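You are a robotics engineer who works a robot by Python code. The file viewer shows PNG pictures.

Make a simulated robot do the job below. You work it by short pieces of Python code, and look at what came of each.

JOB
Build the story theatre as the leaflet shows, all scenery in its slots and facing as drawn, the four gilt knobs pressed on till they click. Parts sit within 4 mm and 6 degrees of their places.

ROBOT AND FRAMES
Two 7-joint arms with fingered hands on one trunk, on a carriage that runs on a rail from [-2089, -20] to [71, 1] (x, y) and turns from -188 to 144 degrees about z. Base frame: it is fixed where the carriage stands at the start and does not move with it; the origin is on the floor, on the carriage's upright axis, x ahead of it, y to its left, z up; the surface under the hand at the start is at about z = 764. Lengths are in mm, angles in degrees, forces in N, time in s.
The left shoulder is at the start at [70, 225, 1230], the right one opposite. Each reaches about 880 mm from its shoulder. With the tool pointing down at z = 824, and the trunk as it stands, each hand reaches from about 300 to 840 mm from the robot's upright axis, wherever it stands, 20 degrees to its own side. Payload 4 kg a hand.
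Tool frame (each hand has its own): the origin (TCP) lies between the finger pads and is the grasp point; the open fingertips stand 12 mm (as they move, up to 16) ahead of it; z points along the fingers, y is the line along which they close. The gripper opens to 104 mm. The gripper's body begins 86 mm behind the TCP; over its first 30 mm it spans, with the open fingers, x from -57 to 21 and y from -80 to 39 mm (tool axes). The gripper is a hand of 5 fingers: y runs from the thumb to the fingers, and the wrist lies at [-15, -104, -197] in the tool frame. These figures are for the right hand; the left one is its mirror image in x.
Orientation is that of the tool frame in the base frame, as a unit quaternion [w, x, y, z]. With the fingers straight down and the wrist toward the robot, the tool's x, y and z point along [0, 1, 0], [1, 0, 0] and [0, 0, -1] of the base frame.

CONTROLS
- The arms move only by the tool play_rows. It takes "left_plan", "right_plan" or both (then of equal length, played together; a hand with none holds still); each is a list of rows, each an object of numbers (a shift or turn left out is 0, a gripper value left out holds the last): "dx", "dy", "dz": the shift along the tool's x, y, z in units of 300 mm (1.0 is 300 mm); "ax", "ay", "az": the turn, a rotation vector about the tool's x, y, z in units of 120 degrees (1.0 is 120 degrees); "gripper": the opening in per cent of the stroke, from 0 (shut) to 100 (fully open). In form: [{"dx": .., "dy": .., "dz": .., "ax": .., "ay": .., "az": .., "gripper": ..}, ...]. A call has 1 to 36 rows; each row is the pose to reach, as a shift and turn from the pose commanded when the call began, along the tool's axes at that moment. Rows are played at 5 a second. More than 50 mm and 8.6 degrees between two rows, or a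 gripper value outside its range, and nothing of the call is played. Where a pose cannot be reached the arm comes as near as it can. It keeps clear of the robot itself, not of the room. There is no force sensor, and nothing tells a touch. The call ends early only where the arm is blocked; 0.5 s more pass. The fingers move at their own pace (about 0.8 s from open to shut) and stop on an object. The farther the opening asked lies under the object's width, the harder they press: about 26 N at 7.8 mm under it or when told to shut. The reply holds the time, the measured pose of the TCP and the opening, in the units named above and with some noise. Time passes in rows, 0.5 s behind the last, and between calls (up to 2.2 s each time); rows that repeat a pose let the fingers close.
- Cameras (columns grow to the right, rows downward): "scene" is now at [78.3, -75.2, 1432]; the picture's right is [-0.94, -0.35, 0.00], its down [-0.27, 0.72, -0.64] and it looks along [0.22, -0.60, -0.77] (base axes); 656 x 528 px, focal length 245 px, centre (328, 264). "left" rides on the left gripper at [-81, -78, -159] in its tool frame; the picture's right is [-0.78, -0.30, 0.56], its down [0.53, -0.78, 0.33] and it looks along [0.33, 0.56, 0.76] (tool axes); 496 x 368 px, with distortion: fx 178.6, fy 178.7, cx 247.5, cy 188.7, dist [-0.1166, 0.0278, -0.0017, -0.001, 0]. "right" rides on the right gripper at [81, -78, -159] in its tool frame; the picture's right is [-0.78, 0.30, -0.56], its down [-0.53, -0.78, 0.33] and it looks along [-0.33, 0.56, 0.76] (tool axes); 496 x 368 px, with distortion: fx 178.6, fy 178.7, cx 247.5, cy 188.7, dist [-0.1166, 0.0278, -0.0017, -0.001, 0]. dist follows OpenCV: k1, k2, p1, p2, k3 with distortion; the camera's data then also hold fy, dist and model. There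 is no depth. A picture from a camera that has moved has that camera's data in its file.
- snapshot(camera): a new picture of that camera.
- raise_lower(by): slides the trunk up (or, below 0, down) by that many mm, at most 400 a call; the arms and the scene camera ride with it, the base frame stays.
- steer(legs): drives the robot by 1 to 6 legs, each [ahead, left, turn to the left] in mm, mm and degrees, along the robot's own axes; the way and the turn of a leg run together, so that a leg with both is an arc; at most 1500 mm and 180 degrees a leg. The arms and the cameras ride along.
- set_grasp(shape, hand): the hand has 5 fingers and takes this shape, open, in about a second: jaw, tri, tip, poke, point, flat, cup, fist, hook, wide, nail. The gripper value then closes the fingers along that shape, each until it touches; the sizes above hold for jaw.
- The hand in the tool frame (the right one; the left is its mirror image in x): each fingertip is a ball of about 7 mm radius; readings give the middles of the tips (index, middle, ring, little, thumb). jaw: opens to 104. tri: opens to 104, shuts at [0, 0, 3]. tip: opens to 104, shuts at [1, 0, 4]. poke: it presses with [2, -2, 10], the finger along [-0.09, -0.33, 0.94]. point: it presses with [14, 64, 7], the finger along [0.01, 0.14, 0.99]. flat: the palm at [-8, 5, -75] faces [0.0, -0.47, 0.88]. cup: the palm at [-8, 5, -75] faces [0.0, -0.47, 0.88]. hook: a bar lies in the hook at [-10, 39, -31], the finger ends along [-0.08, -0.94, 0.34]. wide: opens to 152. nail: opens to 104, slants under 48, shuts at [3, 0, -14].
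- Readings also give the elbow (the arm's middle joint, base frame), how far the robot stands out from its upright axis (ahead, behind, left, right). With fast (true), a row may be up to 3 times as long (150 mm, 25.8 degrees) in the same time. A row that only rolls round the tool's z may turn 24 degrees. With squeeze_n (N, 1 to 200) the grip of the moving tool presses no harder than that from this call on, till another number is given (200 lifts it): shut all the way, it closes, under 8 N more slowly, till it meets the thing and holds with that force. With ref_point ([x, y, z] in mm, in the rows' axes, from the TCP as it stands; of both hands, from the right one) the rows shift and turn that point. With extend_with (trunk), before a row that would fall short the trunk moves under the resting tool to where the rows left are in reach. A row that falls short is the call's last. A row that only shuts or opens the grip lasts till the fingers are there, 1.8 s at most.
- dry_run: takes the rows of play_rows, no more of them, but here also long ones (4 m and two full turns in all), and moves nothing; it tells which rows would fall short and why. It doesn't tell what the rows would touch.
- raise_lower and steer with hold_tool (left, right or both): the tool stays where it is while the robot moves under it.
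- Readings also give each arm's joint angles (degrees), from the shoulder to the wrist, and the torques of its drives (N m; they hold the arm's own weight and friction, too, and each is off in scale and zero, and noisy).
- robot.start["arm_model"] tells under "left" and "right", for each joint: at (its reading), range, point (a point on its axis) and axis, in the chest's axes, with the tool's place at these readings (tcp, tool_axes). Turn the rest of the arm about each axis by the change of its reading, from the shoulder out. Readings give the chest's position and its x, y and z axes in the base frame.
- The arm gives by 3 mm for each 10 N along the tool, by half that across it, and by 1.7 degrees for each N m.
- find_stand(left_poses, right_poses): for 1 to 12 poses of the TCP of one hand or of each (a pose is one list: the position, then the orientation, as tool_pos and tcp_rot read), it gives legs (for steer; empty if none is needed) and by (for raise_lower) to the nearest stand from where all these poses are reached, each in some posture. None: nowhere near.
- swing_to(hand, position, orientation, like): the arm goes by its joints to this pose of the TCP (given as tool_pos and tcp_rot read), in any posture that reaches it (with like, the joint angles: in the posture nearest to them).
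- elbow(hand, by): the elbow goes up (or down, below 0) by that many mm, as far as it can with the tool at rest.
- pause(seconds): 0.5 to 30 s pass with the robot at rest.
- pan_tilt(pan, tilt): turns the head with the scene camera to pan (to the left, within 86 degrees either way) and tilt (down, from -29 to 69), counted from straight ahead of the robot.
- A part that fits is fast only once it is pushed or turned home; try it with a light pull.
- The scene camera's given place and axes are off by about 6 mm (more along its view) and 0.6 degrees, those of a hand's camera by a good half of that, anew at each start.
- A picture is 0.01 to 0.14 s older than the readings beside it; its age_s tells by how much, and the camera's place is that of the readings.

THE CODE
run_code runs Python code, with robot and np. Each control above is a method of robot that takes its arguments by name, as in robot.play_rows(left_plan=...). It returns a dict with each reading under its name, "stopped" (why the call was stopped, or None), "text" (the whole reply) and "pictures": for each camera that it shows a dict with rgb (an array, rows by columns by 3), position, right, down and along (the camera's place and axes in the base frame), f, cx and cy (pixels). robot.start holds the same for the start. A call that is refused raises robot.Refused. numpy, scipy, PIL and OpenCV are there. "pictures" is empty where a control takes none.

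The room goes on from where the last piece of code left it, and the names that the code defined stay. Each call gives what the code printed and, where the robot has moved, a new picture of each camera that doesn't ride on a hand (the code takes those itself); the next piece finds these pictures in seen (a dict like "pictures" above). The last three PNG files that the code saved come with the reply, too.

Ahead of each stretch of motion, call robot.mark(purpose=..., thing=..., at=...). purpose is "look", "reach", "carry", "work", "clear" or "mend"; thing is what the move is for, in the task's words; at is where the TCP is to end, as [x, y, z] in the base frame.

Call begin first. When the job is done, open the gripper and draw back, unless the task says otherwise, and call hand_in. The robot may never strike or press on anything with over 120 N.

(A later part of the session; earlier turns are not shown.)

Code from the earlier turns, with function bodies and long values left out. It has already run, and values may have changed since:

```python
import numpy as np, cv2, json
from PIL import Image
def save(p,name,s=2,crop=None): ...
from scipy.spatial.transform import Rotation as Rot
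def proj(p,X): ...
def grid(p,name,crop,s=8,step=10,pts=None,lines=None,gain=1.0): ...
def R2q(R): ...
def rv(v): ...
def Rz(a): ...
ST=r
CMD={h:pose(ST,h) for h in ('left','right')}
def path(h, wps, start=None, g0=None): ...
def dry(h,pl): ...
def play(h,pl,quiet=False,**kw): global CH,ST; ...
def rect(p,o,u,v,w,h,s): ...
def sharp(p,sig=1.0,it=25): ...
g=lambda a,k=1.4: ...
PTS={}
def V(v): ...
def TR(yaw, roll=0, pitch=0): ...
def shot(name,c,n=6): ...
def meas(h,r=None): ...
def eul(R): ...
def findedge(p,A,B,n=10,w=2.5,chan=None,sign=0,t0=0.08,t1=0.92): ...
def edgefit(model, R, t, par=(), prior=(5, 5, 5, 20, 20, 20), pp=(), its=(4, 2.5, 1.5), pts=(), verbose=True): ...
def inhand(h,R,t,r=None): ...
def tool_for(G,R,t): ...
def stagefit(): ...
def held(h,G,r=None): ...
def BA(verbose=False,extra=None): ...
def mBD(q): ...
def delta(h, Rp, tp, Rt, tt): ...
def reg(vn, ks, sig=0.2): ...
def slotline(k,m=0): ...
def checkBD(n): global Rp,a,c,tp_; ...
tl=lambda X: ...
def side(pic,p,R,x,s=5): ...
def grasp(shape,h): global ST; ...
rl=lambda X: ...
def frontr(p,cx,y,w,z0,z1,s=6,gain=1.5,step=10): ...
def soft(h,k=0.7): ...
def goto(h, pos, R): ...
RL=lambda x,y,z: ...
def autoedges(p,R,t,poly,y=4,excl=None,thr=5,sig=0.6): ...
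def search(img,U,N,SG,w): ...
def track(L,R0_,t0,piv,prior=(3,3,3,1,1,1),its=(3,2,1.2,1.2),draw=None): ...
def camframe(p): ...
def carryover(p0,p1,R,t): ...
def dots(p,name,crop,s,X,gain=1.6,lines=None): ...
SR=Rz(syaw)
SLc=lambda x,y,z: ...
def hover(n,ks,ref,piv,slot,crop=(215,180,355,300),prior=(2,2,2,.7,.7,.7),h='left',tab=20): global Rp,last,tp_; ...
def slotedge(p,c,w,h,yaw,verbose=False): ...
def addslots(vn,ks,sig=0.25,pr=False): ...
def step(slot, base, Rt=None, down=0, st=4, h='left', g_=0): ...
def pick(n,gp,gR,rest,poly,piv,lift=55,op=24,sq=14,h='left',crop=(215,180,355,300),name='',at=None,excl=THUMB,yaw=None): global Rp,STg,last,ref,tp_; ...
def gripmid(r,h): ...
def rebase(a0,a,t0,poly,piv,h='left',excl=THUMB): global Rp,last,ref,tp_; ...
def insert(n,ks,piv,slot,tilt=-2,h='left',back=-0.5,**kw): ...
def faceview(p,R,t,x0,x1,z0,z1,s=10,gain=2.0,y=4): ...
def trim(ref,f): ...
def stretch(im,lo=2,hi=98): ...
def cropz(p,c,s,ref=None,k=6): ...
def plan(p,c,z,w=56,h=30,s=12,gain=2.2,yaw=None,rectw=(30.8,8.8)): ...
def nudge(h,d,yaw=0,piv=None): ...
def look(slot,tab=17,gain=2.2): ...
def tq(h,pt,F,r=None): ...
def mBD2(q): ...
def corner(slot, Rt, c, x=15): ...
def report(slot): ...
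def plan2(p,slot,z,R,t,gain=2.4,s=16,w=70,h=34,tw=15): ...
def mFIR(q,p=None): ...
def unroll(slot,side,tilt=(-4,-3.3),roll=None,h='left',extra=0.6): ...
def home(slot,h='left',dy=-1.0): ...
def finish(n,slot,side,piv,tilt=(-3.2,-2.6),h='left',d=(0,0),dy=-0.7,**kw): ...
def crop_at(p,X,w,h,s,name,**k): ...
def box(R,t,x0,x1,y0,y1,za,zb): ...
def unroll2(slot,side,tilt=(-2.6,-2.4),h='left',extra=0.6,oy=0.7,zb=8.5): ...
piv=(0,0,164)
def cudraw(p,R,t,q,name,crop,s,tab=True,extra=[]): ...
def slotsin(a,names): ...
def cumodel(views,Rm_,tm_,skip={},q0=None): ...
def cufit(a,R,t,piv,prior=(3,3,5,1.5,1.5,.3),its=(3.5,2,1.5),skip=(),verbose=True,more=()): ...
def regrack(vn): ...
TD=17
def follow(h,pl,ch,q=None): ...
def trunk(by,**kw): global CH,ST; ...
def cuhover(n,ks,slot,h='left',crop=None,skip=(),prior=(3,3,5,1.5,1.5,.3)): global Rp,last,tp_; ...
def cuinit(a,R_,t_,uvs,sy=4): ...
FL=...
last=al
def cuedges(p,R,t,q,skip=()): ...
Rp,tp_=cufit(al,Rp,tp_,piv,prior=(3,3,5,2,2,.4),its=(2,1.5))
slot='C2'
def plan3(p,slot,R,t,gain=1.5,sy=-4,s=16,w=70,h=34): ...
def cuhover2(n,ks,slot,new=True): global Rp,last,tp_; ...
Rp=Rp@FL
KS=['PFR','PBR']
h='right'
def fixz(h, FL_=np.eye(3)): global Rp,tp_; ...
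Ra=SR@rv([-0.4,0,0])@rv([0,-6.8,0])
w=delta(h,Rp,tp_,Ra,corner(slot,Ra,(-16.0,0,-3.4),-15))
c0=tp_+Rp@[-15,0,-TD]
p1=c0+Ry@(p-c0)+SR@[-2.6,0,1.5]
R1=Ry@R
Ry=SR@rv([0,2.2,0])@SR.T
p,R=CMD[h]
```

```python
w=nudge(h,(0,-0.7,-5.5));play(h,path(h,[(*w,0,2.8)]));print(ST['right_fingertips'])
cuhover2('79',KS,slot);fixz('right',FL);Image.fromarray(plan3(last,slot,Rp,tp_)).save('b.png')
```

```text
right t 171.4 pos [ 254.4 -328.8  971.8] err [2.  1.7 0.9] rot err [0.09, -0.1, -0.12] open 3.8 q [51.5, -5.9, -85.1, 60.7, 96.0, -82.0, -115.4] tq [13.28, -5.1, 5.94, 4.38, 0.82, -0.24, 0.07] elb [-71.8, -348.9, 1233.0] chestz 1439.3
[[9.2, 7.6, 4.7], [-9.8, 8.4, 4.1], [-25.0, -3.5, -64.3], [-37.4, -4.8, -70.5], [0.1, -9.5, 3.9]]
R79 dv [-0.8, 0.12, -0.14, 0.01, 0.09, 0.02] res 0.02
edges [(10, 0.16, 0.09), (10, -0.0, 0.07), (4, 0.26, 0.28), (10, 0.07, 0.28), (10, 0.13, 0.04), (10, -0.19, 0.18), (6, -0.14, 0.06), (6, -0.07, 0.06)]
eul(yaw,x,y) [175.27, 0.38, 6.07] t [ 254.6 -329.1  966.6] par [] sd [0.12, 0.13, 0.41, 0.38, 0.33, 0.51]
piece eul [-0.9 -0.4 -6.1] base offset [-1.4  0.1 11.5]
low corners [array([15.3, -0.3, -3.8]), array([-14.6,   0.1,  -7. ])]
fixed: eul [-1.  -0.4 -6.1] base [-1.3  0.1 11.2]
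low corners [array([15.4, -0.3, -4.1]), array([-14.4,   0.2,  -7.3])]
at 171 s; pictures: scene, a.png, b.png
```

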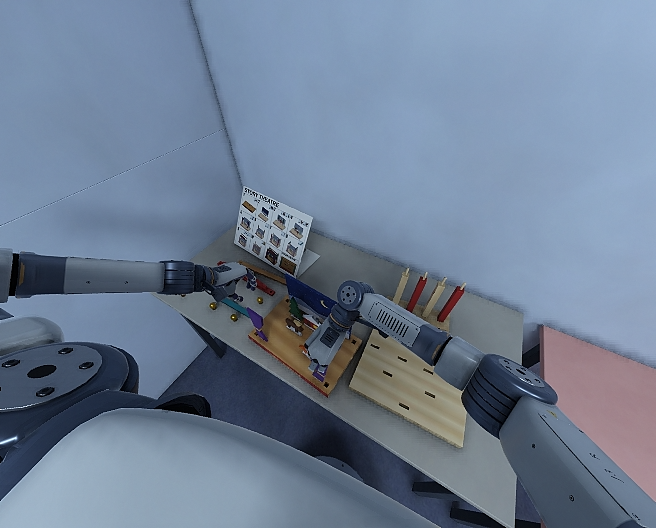

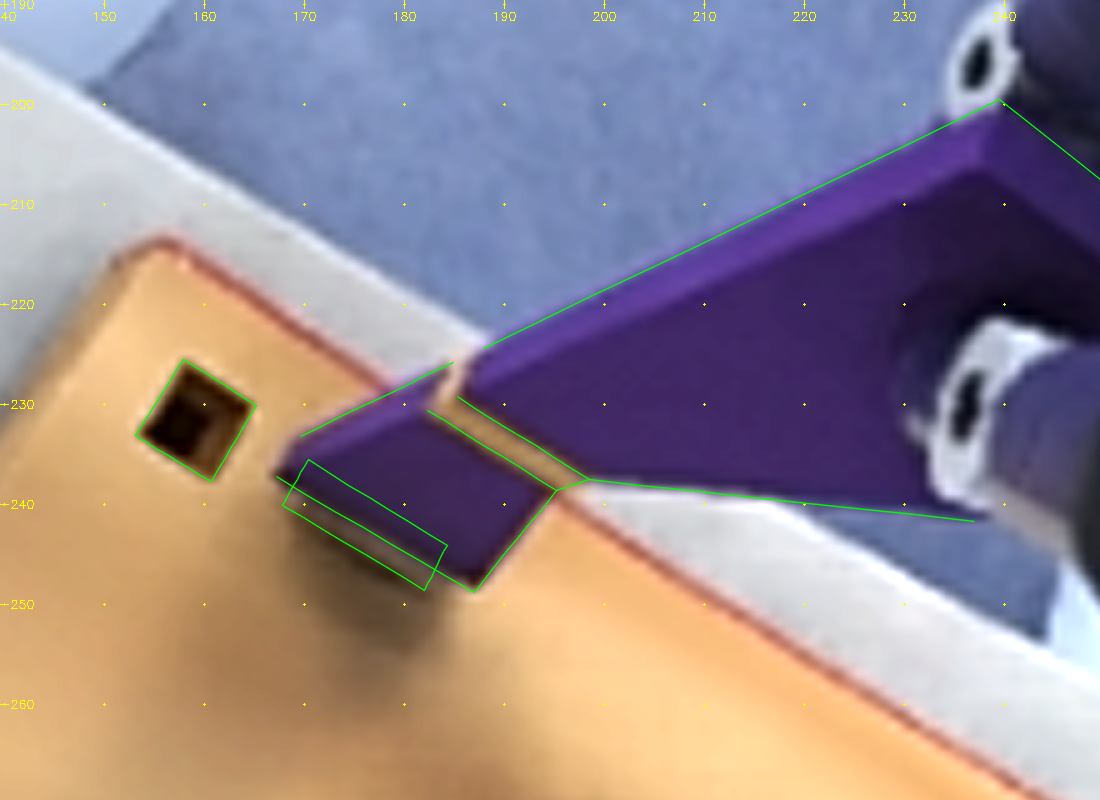

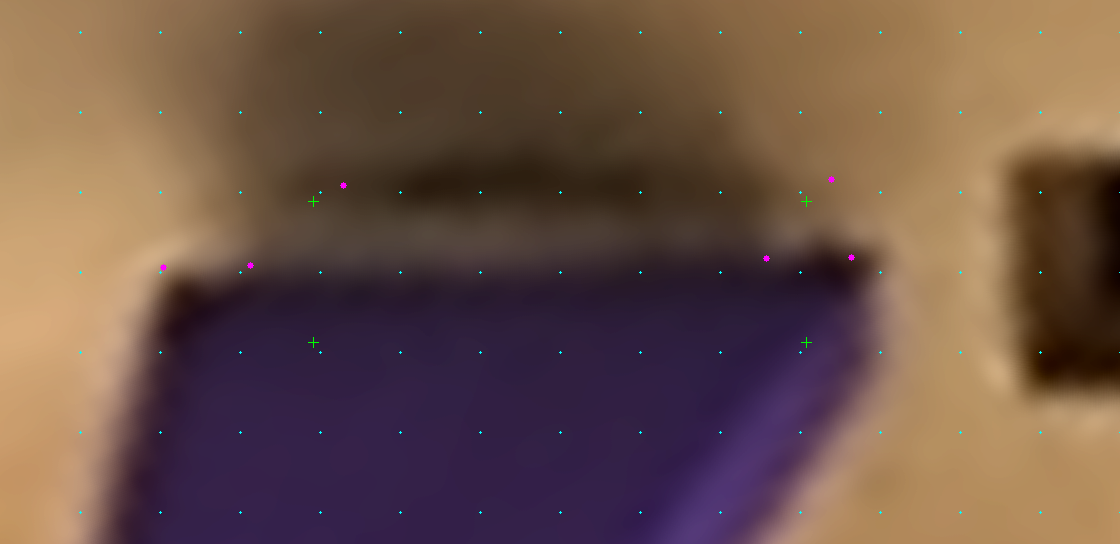

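```python
def carryto(h,Rt,tt,frac=1.0):
    # grip point goes where the wanted pose puts it; the hand makes only frac of the turn
    c=tp_+Rp@piv;c1=np.array(tt)+Rt@piv;dR=rv(frac*np.degrees(Rot.from_matrix(Rt@Rp.T).as_rotvec()));p,R=meas(h)
    return CMD[h][0]+(c1+dR@(p-c)-p),dR@CMD[h][1]
W=[(*carryto(h,SR@rv([0,-2.5,0]),PTS[slot]+SR@[-0.3,0.1,9.0],0.7),0,6),(*carryto(h,SR,PTS[slot]+[0,0,5.5],0.7),0,6),(*carryto(h,SR,PTS[slot]+[0,0,-2.2],0.7),0,4.5)]
pl=path(h,W);d=dry(h,pl);print(d)
if 'every row' in d:
    play(h,pl);print(ST['right_fingertips'])
    cuhover2('80',KS,slot);fixz('right',FL);Image.fromarray(plan3(last,slot,Rp,tp_)).save('b.png')
```

```text
every row is in reach
right fingertips at the last pose, as now bent (base frame): [[265.0, -324.0, 955.0], [283.0, -325.0, 958.0], [288.0, -343.0, 1027.0], [299.0, -345.0, 1034.0], [273.0, -342.0, 956.0]]
right t 172.9 pos [ 272.9 -331.8  962.5] err [1.6 1.6 4.1] rot err [0.19, -0.2, -0.1] open 3.9 q [52.1, -13.7, -85.8, 47.8, 96.0, -85.1, -118.0] tq [11.52, -3.98, 4.0, 2.74, 0.04, -0.16, 0.03] elb [-30.5, -334.7, 1240.7] chestz 1441.3
[[9.2, 8.3, 2.4], [-9.8, 8.4, 4.1], [-25.0, -3.5, -64.3], [-37.4, -4.8, -70.5], [-0.1, -9.8, 1.8]]
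R80 dv [-0.02, -0.18, -0.06, -0.02, 0.0, -0.0] res 0.05
edges [(10, 0.22, 0.05), (10, 0.01, 0.09), (5, -0.22, 0.62), (10, -0.08, 0.23), (10, 0.18, 0.02), (10, 0.28, 0.39), (6, 0.02, 0.09), (6, 0.03, 0.09)]
eul(yaw,x,y) [175.39, 0.48, -0.1] t [ 272.4 -331.3  957. ] par [] sd [0.13, 0.15, 0.43, 0.31, 0.28, 0.31]
piece eul [-0.8 -0.5  0.1] base offset [-1.1 -1.   1. ]
low corners [array([ 13.8,  -1.3, -16.1]), array([-16.2,  -0.9, -16. ])]
fixed: eul [-0.8 -0.5  0.1] base [-1.1 -1.   1. ]
low corners [array([ 13.8,  -1.3, -16.1]), array([-16.2,  -0.9, -16. ])]
at 173 s; pictures: scene, a.png, b.png
```

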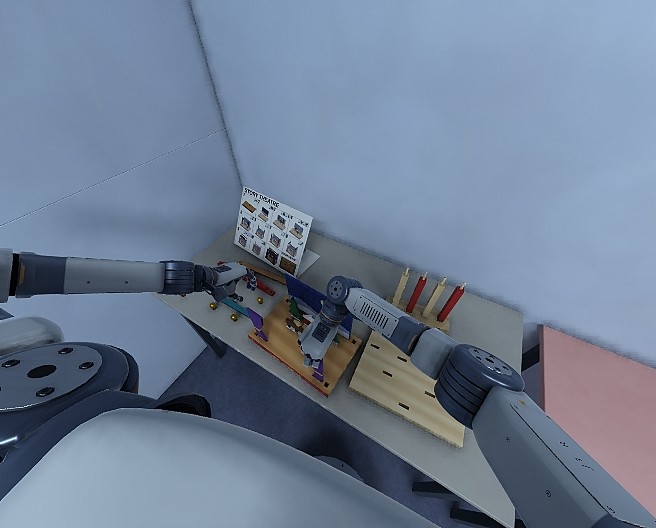

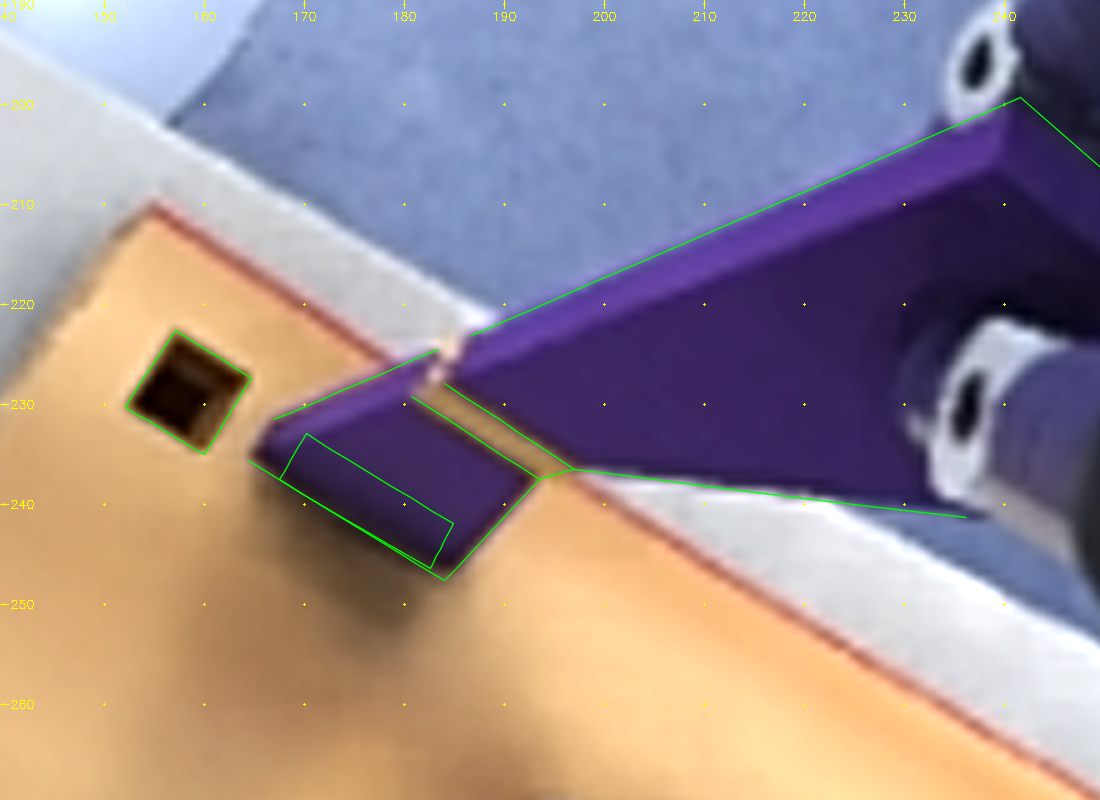

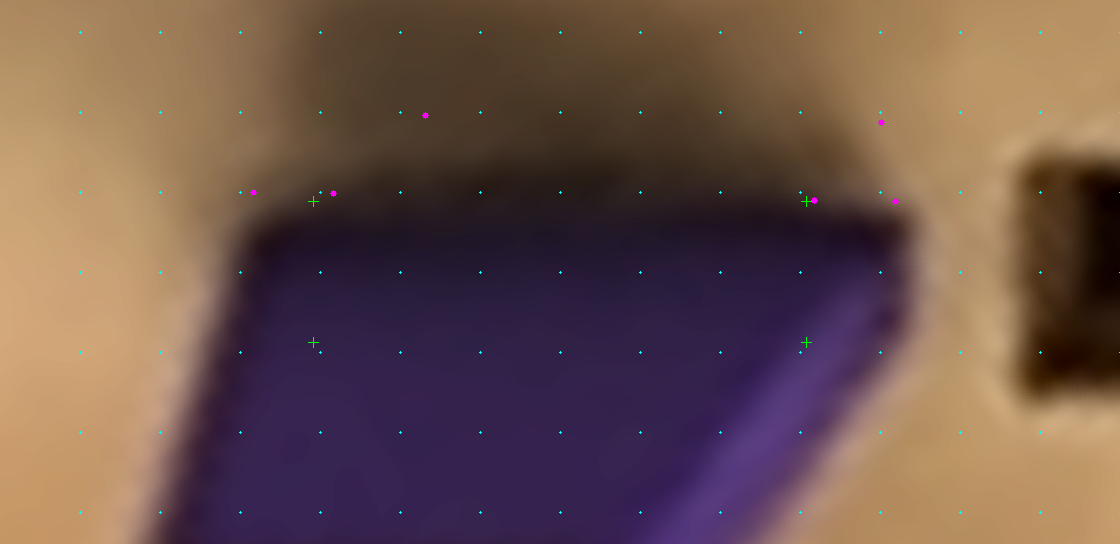

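```python
def viewat(p,X,w,h,s,name,**k):
    u=proj(p,X)[0];c=(int(u[0]-w/2),int(u[1]-h/2),int(u[0]+w/2),int(u[1]+h/2));grid(p,name,c,s,**k);return c
def frontv(p,c,yaw,w,za,zb,s=4,gain=1.4,step=10,yo=0):
    R=Rz(yaw);o=np.array([c[0],c[1],za])+R@[w/2,yo,0];im=np.ascontiguousarray(g(rect(p,o,-R[:,0],np.array([0,0,1.]),w,zb-za,s),gain))
    for x in range(-int(w/2/step)*step,int(w/2),step):
        X=int((w/2-x)*s)
        if x%20==0: cv2.putText(im,str(x),(X-8,10),0,0.35,(0,255,255),1)
        for z in range(-(-za//step)*step,zb,step): cv2.circle(im,(X,int((zb-z)*s)),1,(0,255,255),-1)
    for z in range(-(-za//step)*step,zb,step): cv2.putText(im,str(z),(0,int((zb-z)*s)+4),0,0.35,(0,255,255),1)
    return im
print({k:PTS[k] for k in('T1','T2','T3','T4')})
pc=sum(PTS[k] for k in('T1','T2','T3','T4'))/4
Image.fromarray(frontv(sharp(V('L57l')),pc,10,260,755,1040,s=4,gain=1.4,yo=10)).save('a.png')
Image.fromarray(frontv(V('R66'),pc,10,260,755,1040,s=4,gain=1.1,yo=10)).save('b.png')
save(V('R66'),'c.png',2.4)
```

```text
{'T1': array([ 153.3, -728.5, 1023.5]), 'T2': array([  94.2, -738.3, 1023.1]), 'T3': array([  34.5, -748.9, 1023.7]), 'T4': array([ -23.9, -759. , 1023.4])}
at 173 s; pictures: a.png, b.png, c.png
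```

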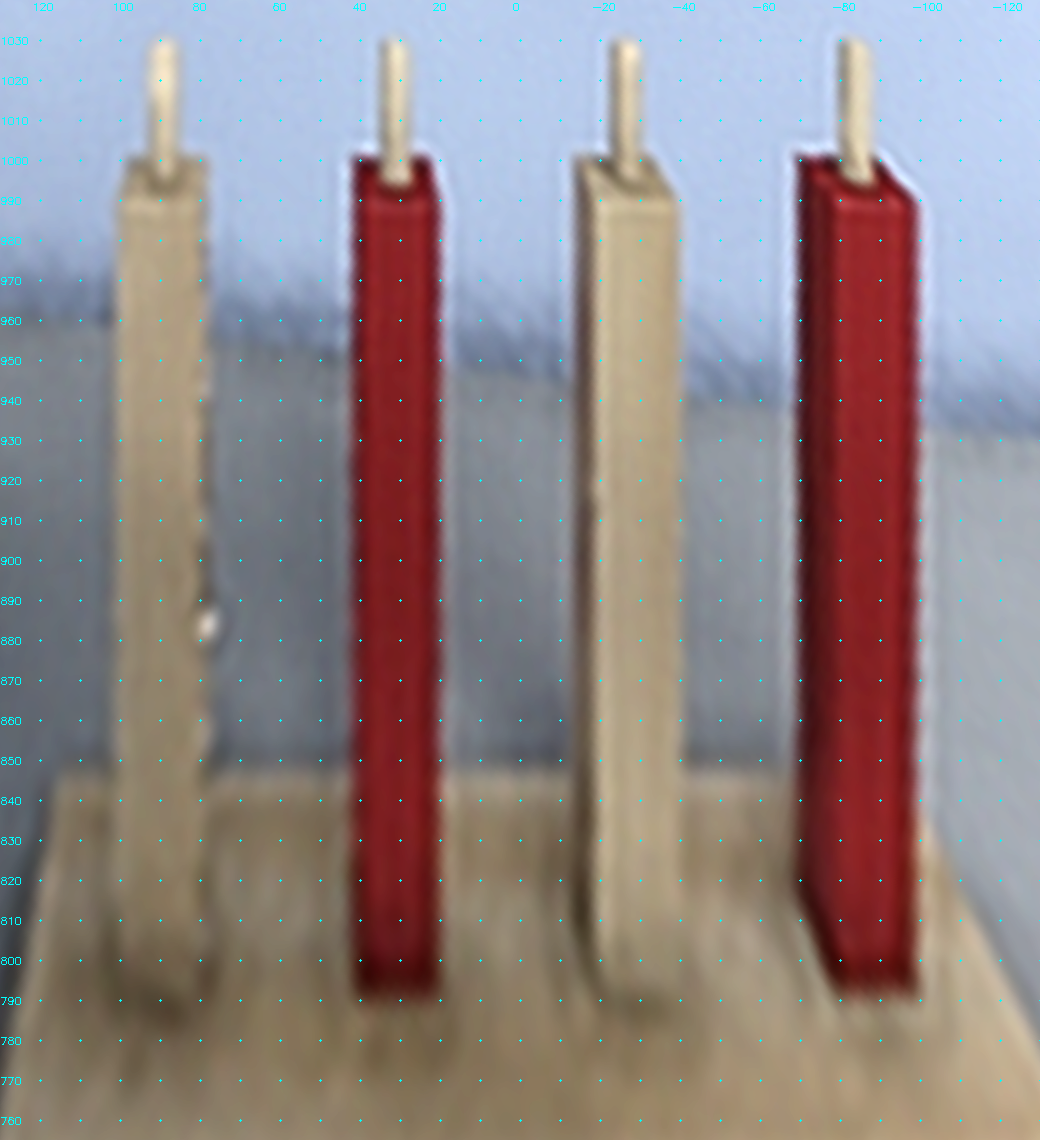

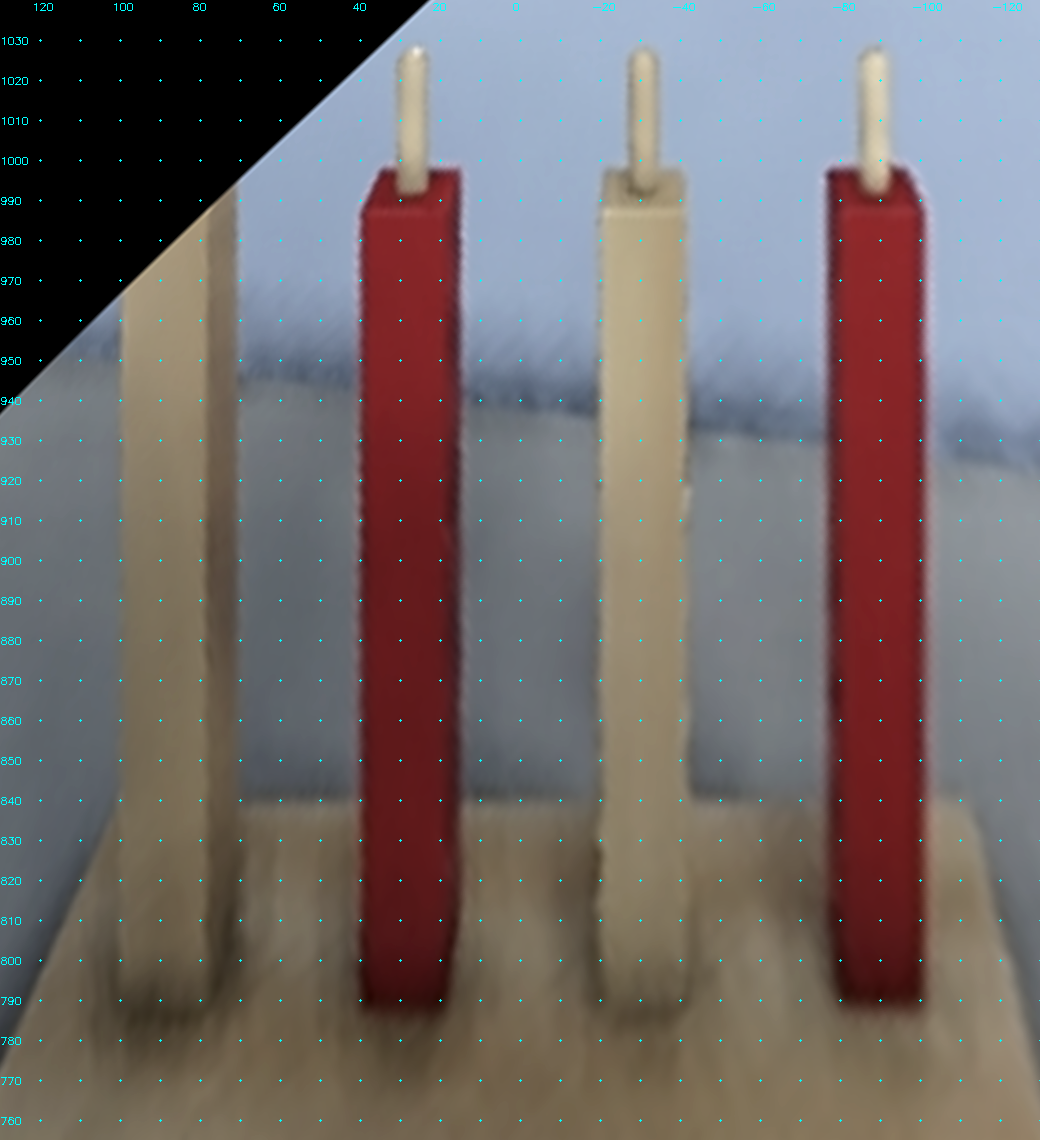

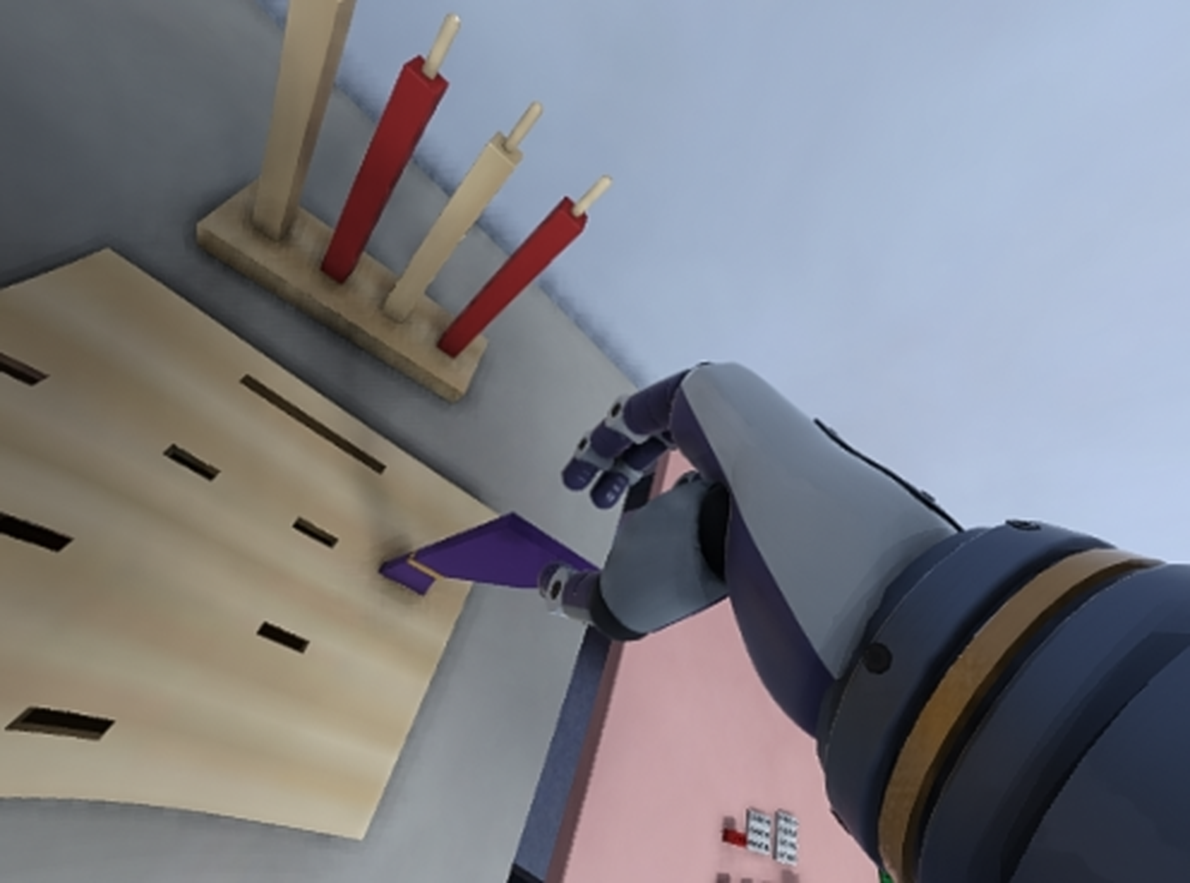

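```python
def postedges(p,R,t,q,rng=(0.1,0.9),top=True,bot=True,pin=True,chan=None,inner=False):
    hw,H,pr,PL=q;c=R.T@(np.array(p['position'])-t);C=[np.array(v,float)*hw for v in((1,1),(-1,1),(-1,-1),(1,-1))];out=[]
    vis=[]
    for i in range(4):
        m=(C[i]+C[(i+1)%4])/2;vis.append((c[:2]-m)@m>0)
    for i in range(4):
        if vis[i]!=vis[i-1] or (inner and vis[i] and vis[i-1]):
            r=rng if not isinstance(rng,dict) else rng.get(i,rng['d'])
            out.append((p,(*C[i],0),(*C[i],H),dict(n=14,t0=r[0],t1=r[1],chan=chan)))
        if top and not vis[i]: out.append((p,(*C[i],H),(*C[(i+1)%4],H),dict(n=4,t0=0.15,t1=0.85,chan=chan)))
        if bot and vis[i]: out.append((p,(*C[i],0),(*C[(i+1)%4],0),dict(n=4,t0=0.25,t1=0.75,chan=chan)))
    if pin:
        d=c[:2]/np.linalg.norm(c[:2]);n=np.array([-d[1],d[0]])
        for s_ in(1,-1): out.append((p,(*(s_*pr*n),H+15),(*(s_*pr*n),H+PL-6),dict(n=5)))
    return out
QP=np.array([11,200,4,35.]);HY=9.8;PP={}
vs=[V('R66'),V('R67l'),V('R64'),V('L56'),V('L57l'),V('S64')]
for k in('T1','T2','T3','T4'):
    t0=np.array([*PTS[k][:2],789.]);R0=Rz(HY);red=k in('T2','T4')
    m=lambda q:[e for p in vs for e in postedges(p,R0,t0,q,chan=[0,1,.5] if red else [-1,0,1.2],bot=red,rng=(0.3,0.9),top=True)]
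    R1,t1,q1=edgefit(m,R0,t0,QP,prior=(2,2,5,3,3,3 if red else 0.1),pp=(1,4,1,.1),its=(2.5,2,1.5),verbose=False);PP[k]=(R1,t1);print(k,eul(R1),t1,q1.round(2))
def postlines(R,t,q=None):
    hw,H,pr,PL=QP if q is None else q;return box(R,t,-hw,hw,-hw,hw,0,H)+[[R@[0,0,H]+t,R@[0,0,H+PL]+t]]
grid(V('R66'),'a.png',(80,0,270,170),6,gain=1.2,lines=[l for k in PP for l in postlines(*PP[k])])
```

```text
T1 [10.7 -0.6  0. ] [ 154.2 -731.5  789. ] [ 10.8 198.9   3.6  35. ]
T2 [ 8.8 -0.2  0.1] [  94.7 -741.6  785.2] [ 10.6 201.6   3.9  35. ]
T3 [10.9  0.8 -0.1] [  35.2 -748.7  789. ] [ 10.7 198.3   4.2  35. ]
T4 [ 9.8  0.3 -0. ] [ -23.7 -760.9  788.6] [ 10.4 199.    3.8  35. ]
at 173 s; pictures: a.png
```

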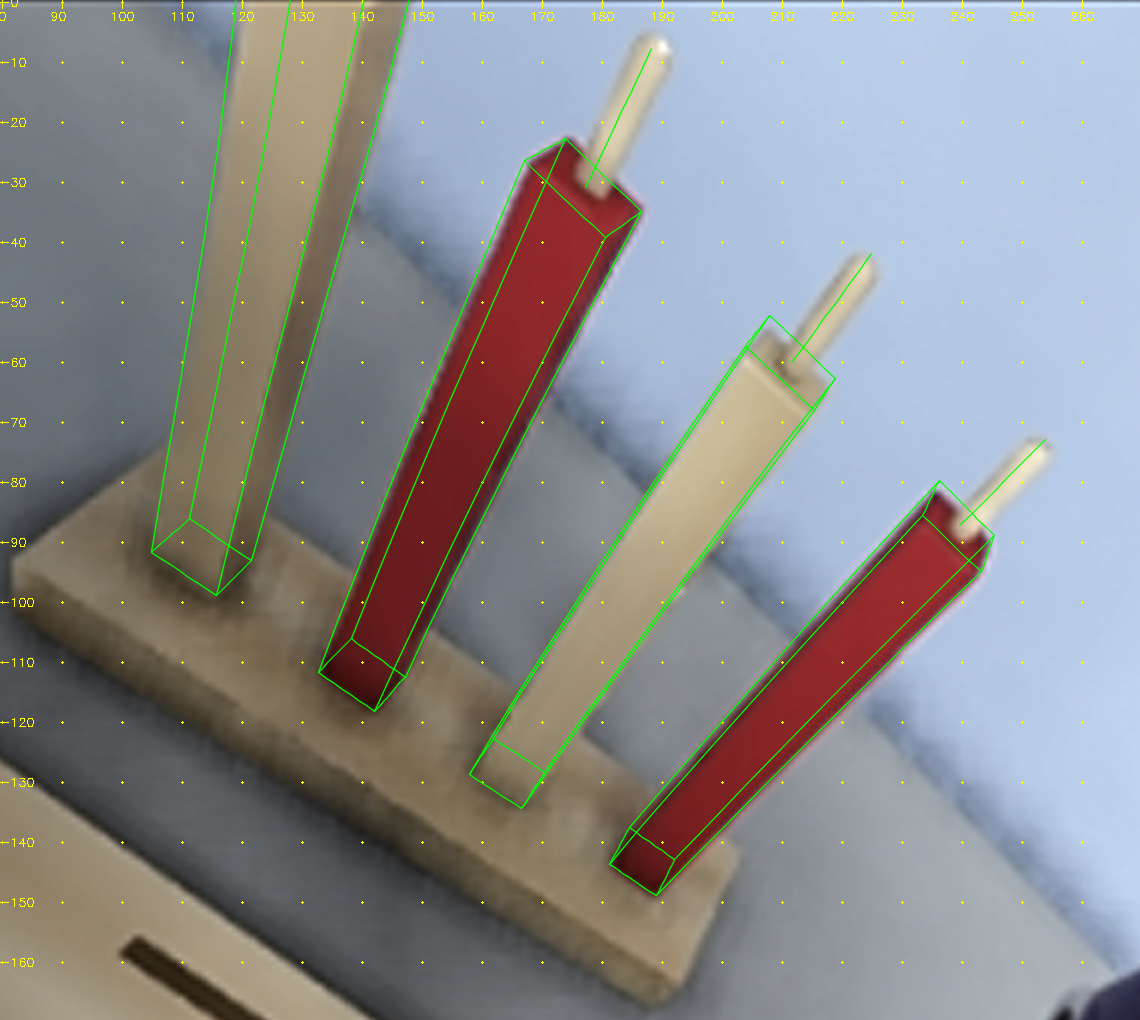

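```python
QP=np.array([10.5,199.5,4,35.]);HZ=788.
PB={'T1':np.array([154,-730.2,HZ]),'T2':np.array([94.6,-740.4,HZ]),'T3':np.array([35.2,-750.4,HZ]),'T4':np.array([-23.8,-760.6,HZ])};HR=Rz(HY)
h='right';p,R=CMD[h];p=p+[0,0,3]
pl1=path(h,[(p,R,17),(p+[0,0,45],R,17,23)])
gR=TR(HY,-4,3);gp=PB['T3']+[0,0,185.5]+HR@[0,-1,0];hv=gp+[0,0,66]
pl2=path(h,[((215,-420,1035),TR(130,-4,4),36,45),((90,-640,1060),TR(50,-4,4),36,45),(hv+[0,12,14],gR,36,40),(hv,gR,36,20)],start=pl1[-1][:2],g0=17)
d=dry(h,pl1+pl2);print(len(pl2),d)
if 'every row' in d:
    robot.mark(purpose="clear",thing="right curtain",at=[float(x) for x in pl1[-1][0]])
    play(h,pl1,quiet=True,squeeze_n=200)
    robot.mark(purpose="reach",thing="plain post",at=[float(x) for x in gp])
    play(h,pl2);a=shot('R81',h,8);s=shot('S81','scene',8);print(ST['right_fingertips'])
    grid(a,'a.png',(110,150,290,300),6,gain=1.2,lines=[l for k in PB for l in postlines(HR,PB[k])])
    viewat(s,PB['T3']+[0,0,200],110,100,10,'b.png',gain=1.6)
```

```text
24 every row is in reach
right fingertips at the last pose, as now bent (base frame): [[47.0, -757.0, 1035.0], [29.0, -760.0, 1035.0], [15.0, -747.0, 1105.0], [3.0, -748.0, 1111.0], [35.0, -741.0, 1036.0]]
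right t 179.6 pos [  36.1 -749.9 1039.3] err [ 0.7  1.5 -0.2] rot err [0.25, -0.15, 0.06] open 36.4 q [60.4, 13.0, -68.4, 52.2, 30.4, -52.5, 41.5] tq [18.83, 1.09, 5.69, 4.0, -0.31, 0.52, 0.11] elb [-178.6, -387.7, 1279.2] chestz 1440.6
[[8.8, 25.8, 3.7], [-7.6, 26.4, 4.3], [-25.1, -7.1, -55.7], [-36.0, -8.1, -62.4], [-0.9, -26.9, 2.9]]
at 180 s; pictures: scene, a.png, b.png
```

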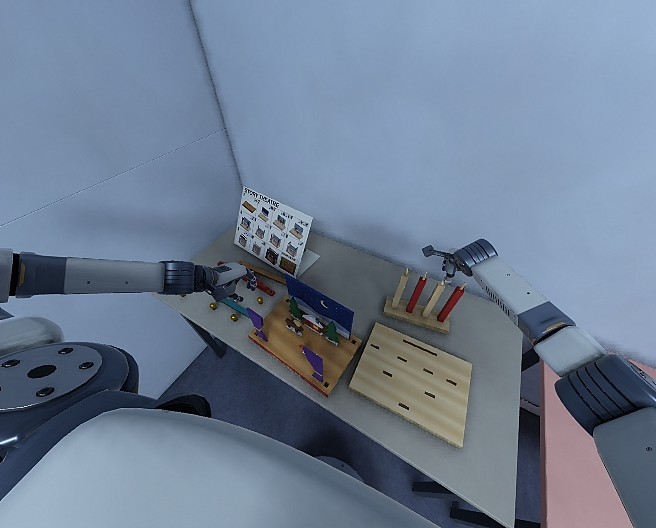

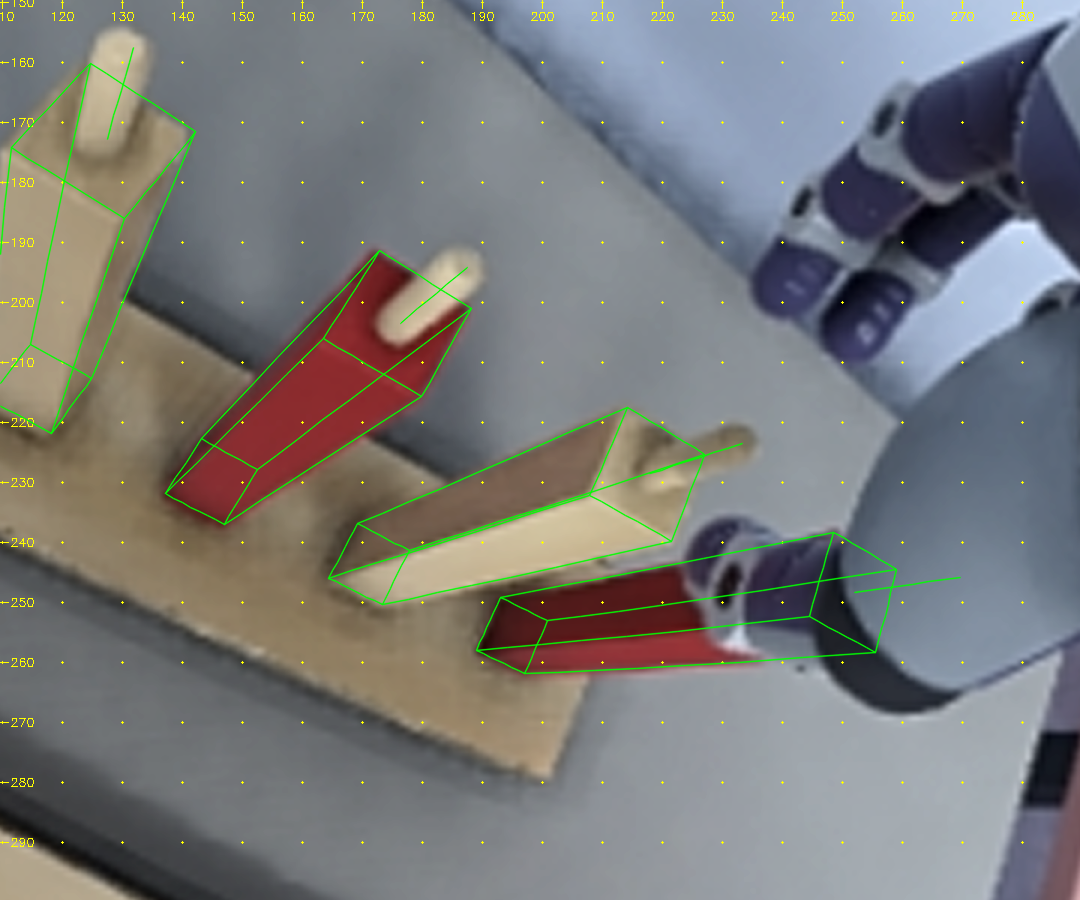

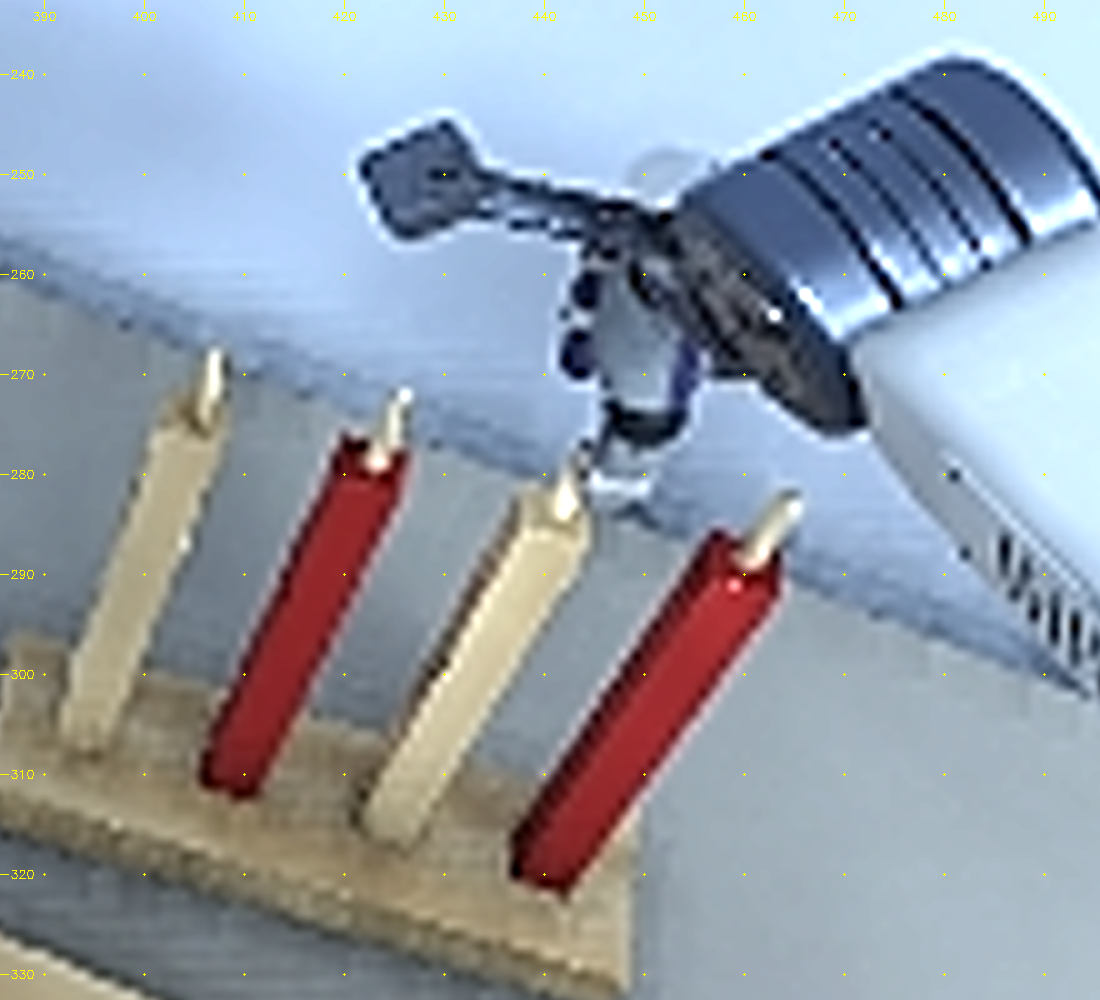

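```python
h='right';gp=PB['T3']+[0,0,185.5]+HR@[-0.4,0.3,0]
play(h,path(h,[(gp+[0,0,22],gR,34,22)]))
w=goto(h,gp,gR);play(h,path(h,[(*w,30,11)]))
play(h,path(h,[(None,None,14.5)]));print(ST[h+'_fingertips']);STg=ST
ag=shot('R82g',h,8);s=shot('S82','scene',8)
grid(ag,'a.png',(150,160,290,280),8,gain=1.3,lines=[l for k in PB for l in postlines(HR,PB[k])])
viewat(s,PB['T3']+[0,0,200],110,100,10,'b.png',gain=1.6)
```

```text
right t 181.3 pos [  36.2 -751.1  995.4] err [ 1.4 -0.9 -0.1] rot err [0.25, -0.15, 0.06] open 35.6 q [58.0, 9.8, -68.6, 44.5, 28.6, -46.2, 41.0] tq [19.34, 0.85, 5.29, 3.87, -0.28, 0.54, -0.01] elb [-162.9, -383.4, 1265.4] chestz 1440.5
right t 182.2 pos [  34.8 -749.   973.8] err [1.5 0.2 0.2] rot err [0.48, -0.27, 0.17] open 29.9 q [56.7, 8.2, -68.6, 40.5, 27.7, -43.0, 40.9] tq [18.35, 0.68, 4.73, 4.42, -0.38, 0.35, 0.12] elb [-152.2, -381.3, 1258.2] chestz 1440.5
right t 183.8 pos [  34.3 -749.1  973.7] err [1.  0.1 0.1] rot err [0.48, -0.27, 0.17] open 17.6 q [56.7, 8.2, -68.6, 40.5, 27.7, -42.9, 40.9] tq [18.85, -0.16, 4.84, 4.35, -0.4, 0.49, 0.09] elb [-152.2, -381.3, 1258.2] chestz 1440.5
[[9.6, 14.9, 4.4], [-8.1, 15.9, 2.9], [-24.9, -6.9, -62.0], [-35.7, -8.1, -66.9], [-0.5, -15.7, 1.9]]
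at 184 s; pictures: scene, a.png, b.png
```

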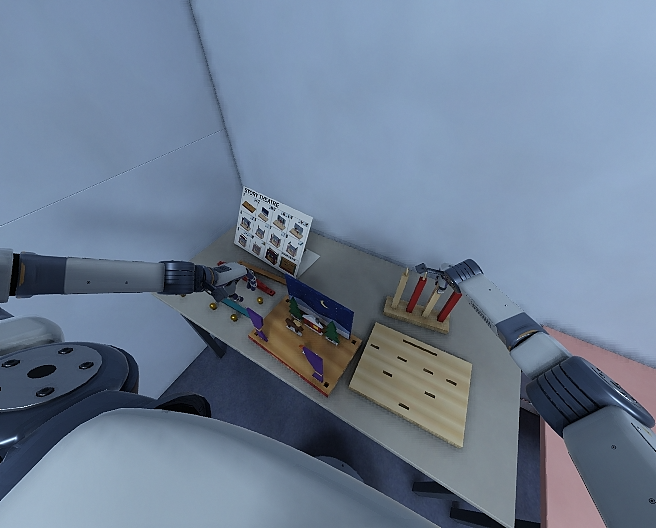

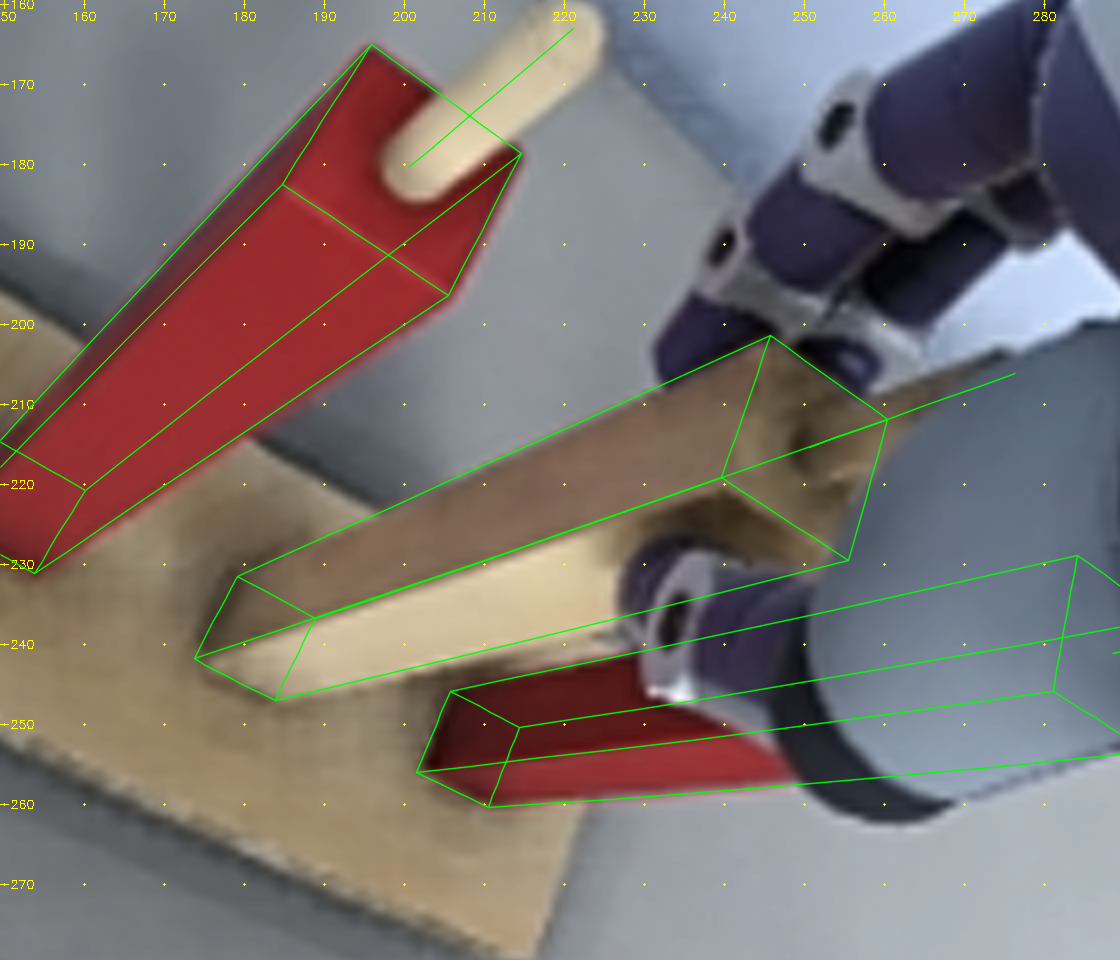

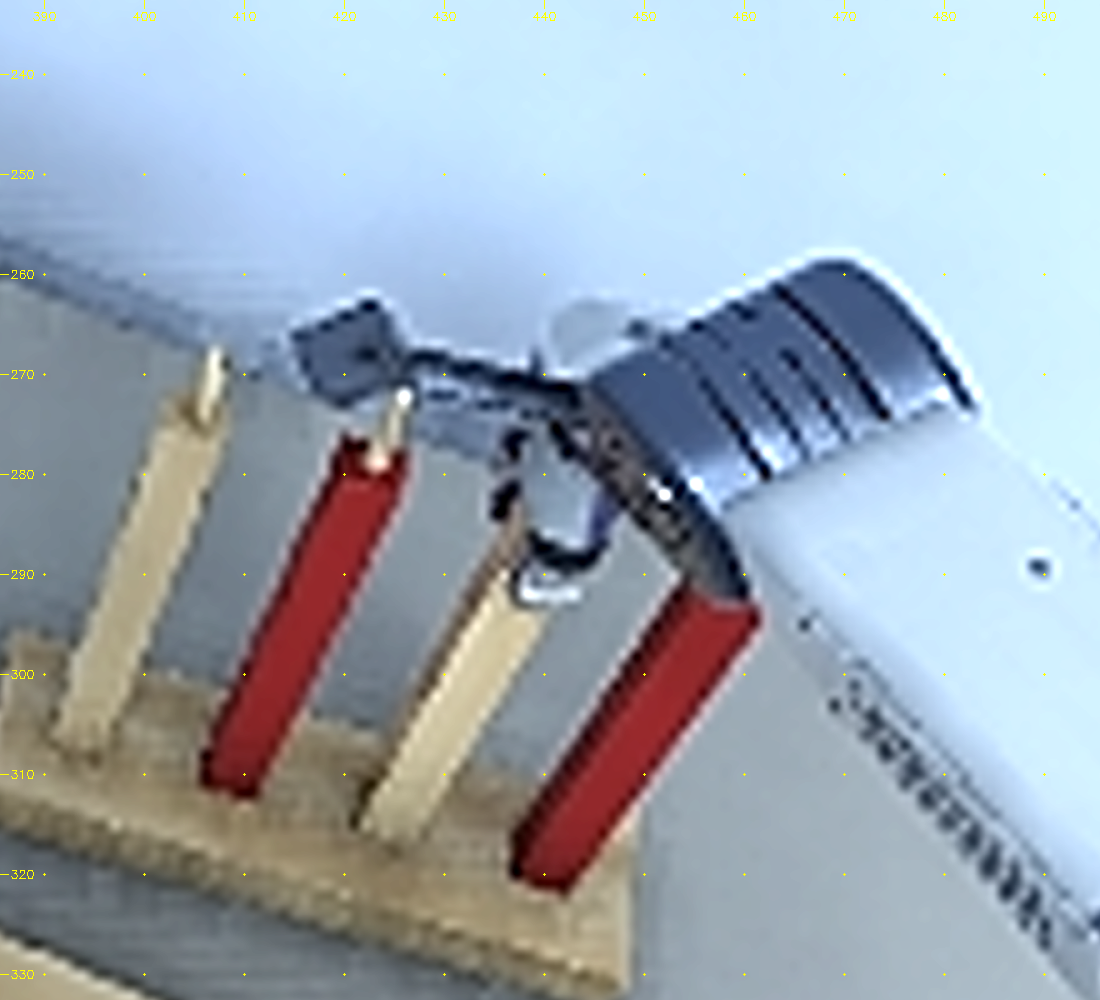

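```python
robot.mark(purpose="carry",thing="plain post",at=[float(x) for x in PTS['PBR']+[0,0,185.5]])
p,R=CMD[h];play(h,path(h,[(p+[0,0,27],R,None,9),(p+[0,0,50],R,None,12)]));print(ST[h+'_fingertips'])
al=shot('R82l',h,8);s=shot('S82l','scene',8)
piv=(0,0,182.)
def pofit(a,R,t,prior=(3,3,5,1.5,1.5,.05),its=(3,2,1.5),more=(),chan=None,verbose=True,bot=True,tenon=False):
    pv=np.array(piv,float)
    def m(q):
        c=R.T@(np.array(a['position'])-t);sx=int(np.sign(c[0]));sy=int(np.sign(c[1]));hw,H=QP[:2]
        E_=[((sx*hw,-sy*hw,0),(sx*hw,-sy*hw,H),dict(n=16,t0=0.04,t1=0.86,chan=chan)),((sx*hw,sy*hw,0),(sx*hw,sy*hw,H),dict(n=12,t0=0.1,t1=0.78)),((-sx*hw,sy*hw,0),(-sx*hw,sy*hw,H),dict(n=14,t0=0.04,t1=0.72,chan=chan))]
        if bot: E_+=[((sx*hw,-sy*hw,0),(sx*hw,sy*hw,0),dict(n=4,t0=.25,t1=.75)),((sx*hw,sy*hw,0),(-sx*hw,sy*hw,0),dict(n=4,t0=.25,t1=.75))]
        out=[(a,np.array(A)-pv,np.array(B)-pv,kw) for A,B,kw in E_]
        for b,kw in more: out+=[(b,np.array(A)-pv,np.array(B)-pv,k2) for _,A,B,k2 in postedges(b,R,t,QP,top=False,pin=False,**kw)]
        return out
    R1,c,_=edgefit(m,R,R@pv+t,(),prior=prior,pp=(),its=its,verbose=verbose);return R1,c-R1@pv
Rg,tg=pofit(ag,HR,PB['T3'],bot=False);print(eul(HR.T@Rg),tg-PB['T3'])
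R_,t_=carryover(ag,al,Rg,tg);Rp,tp_=pofit(al,R_,t_,bot=False);print(eul(HR.T@Rp),tp_-PB['T3']);last=al
grid(al,'a.png',(150,190,270,270),10,gain=1.3,lines=postlines(Rp,tp_)[:2],step=10)
grid(al,'c.png',(155,220,205,260),24,gain=1.3,step=10)
viewat(s,PB['T3']+[0,0,40],50,50,20,'b.png',gain=1.6,step=10)
```

```text
right t 185.4 pos [  36.3 -749.5 1022.8] err [ 3.  -0.3 -0.8] rot err [0.48, -0.27, 0.17] open 17.6 q [59.3, 12.5, -68.9, 50.7, 29.5, -50.5, 42.1] tq [19.36, 0.07, 5.74, 3.98, -0.41, 0.51, 0.03] elb [-178.1, -385.6, 1275.0] chestz 1440.9
[[9.6, 14.9, 4.4], [-7.8, 15.5, 4.0], [-25.1, -5.0, -65.8], [-36.8, -6.3, -69.4], [0.0, -16.9, 3.4]]
edges [(15, -0.0, 0.6), (12, -0.02, 0.09), (14, -0.04, 0.4)]
eul(yaw,x,y) [10.76, 0.3, -0.58] t [  35.6 -748.2  970. ] par [] sd [0.75, 0.56, 0.54, 0.74, 1.1, 0.05]
[ 1.   0.3 -0.6] [2.1 3.5 0. ]
edges [(16, -0.03, 0.46), (11, -0.01, 0.05), (10, -0.05, 0.14)]
eul(yaw,x,y) [9.55, -0.19, -0.93] t [  36.9 -746.4 1020.1] par [] sd [0.61, 0.43, 0.57, 0.73, 1.12, 0.05]
[-0.2 -0.2 -0.9] [ 4.7  3.9 50.2]
at 185 s; pictures: scene, a.png, c.png, b.png
```

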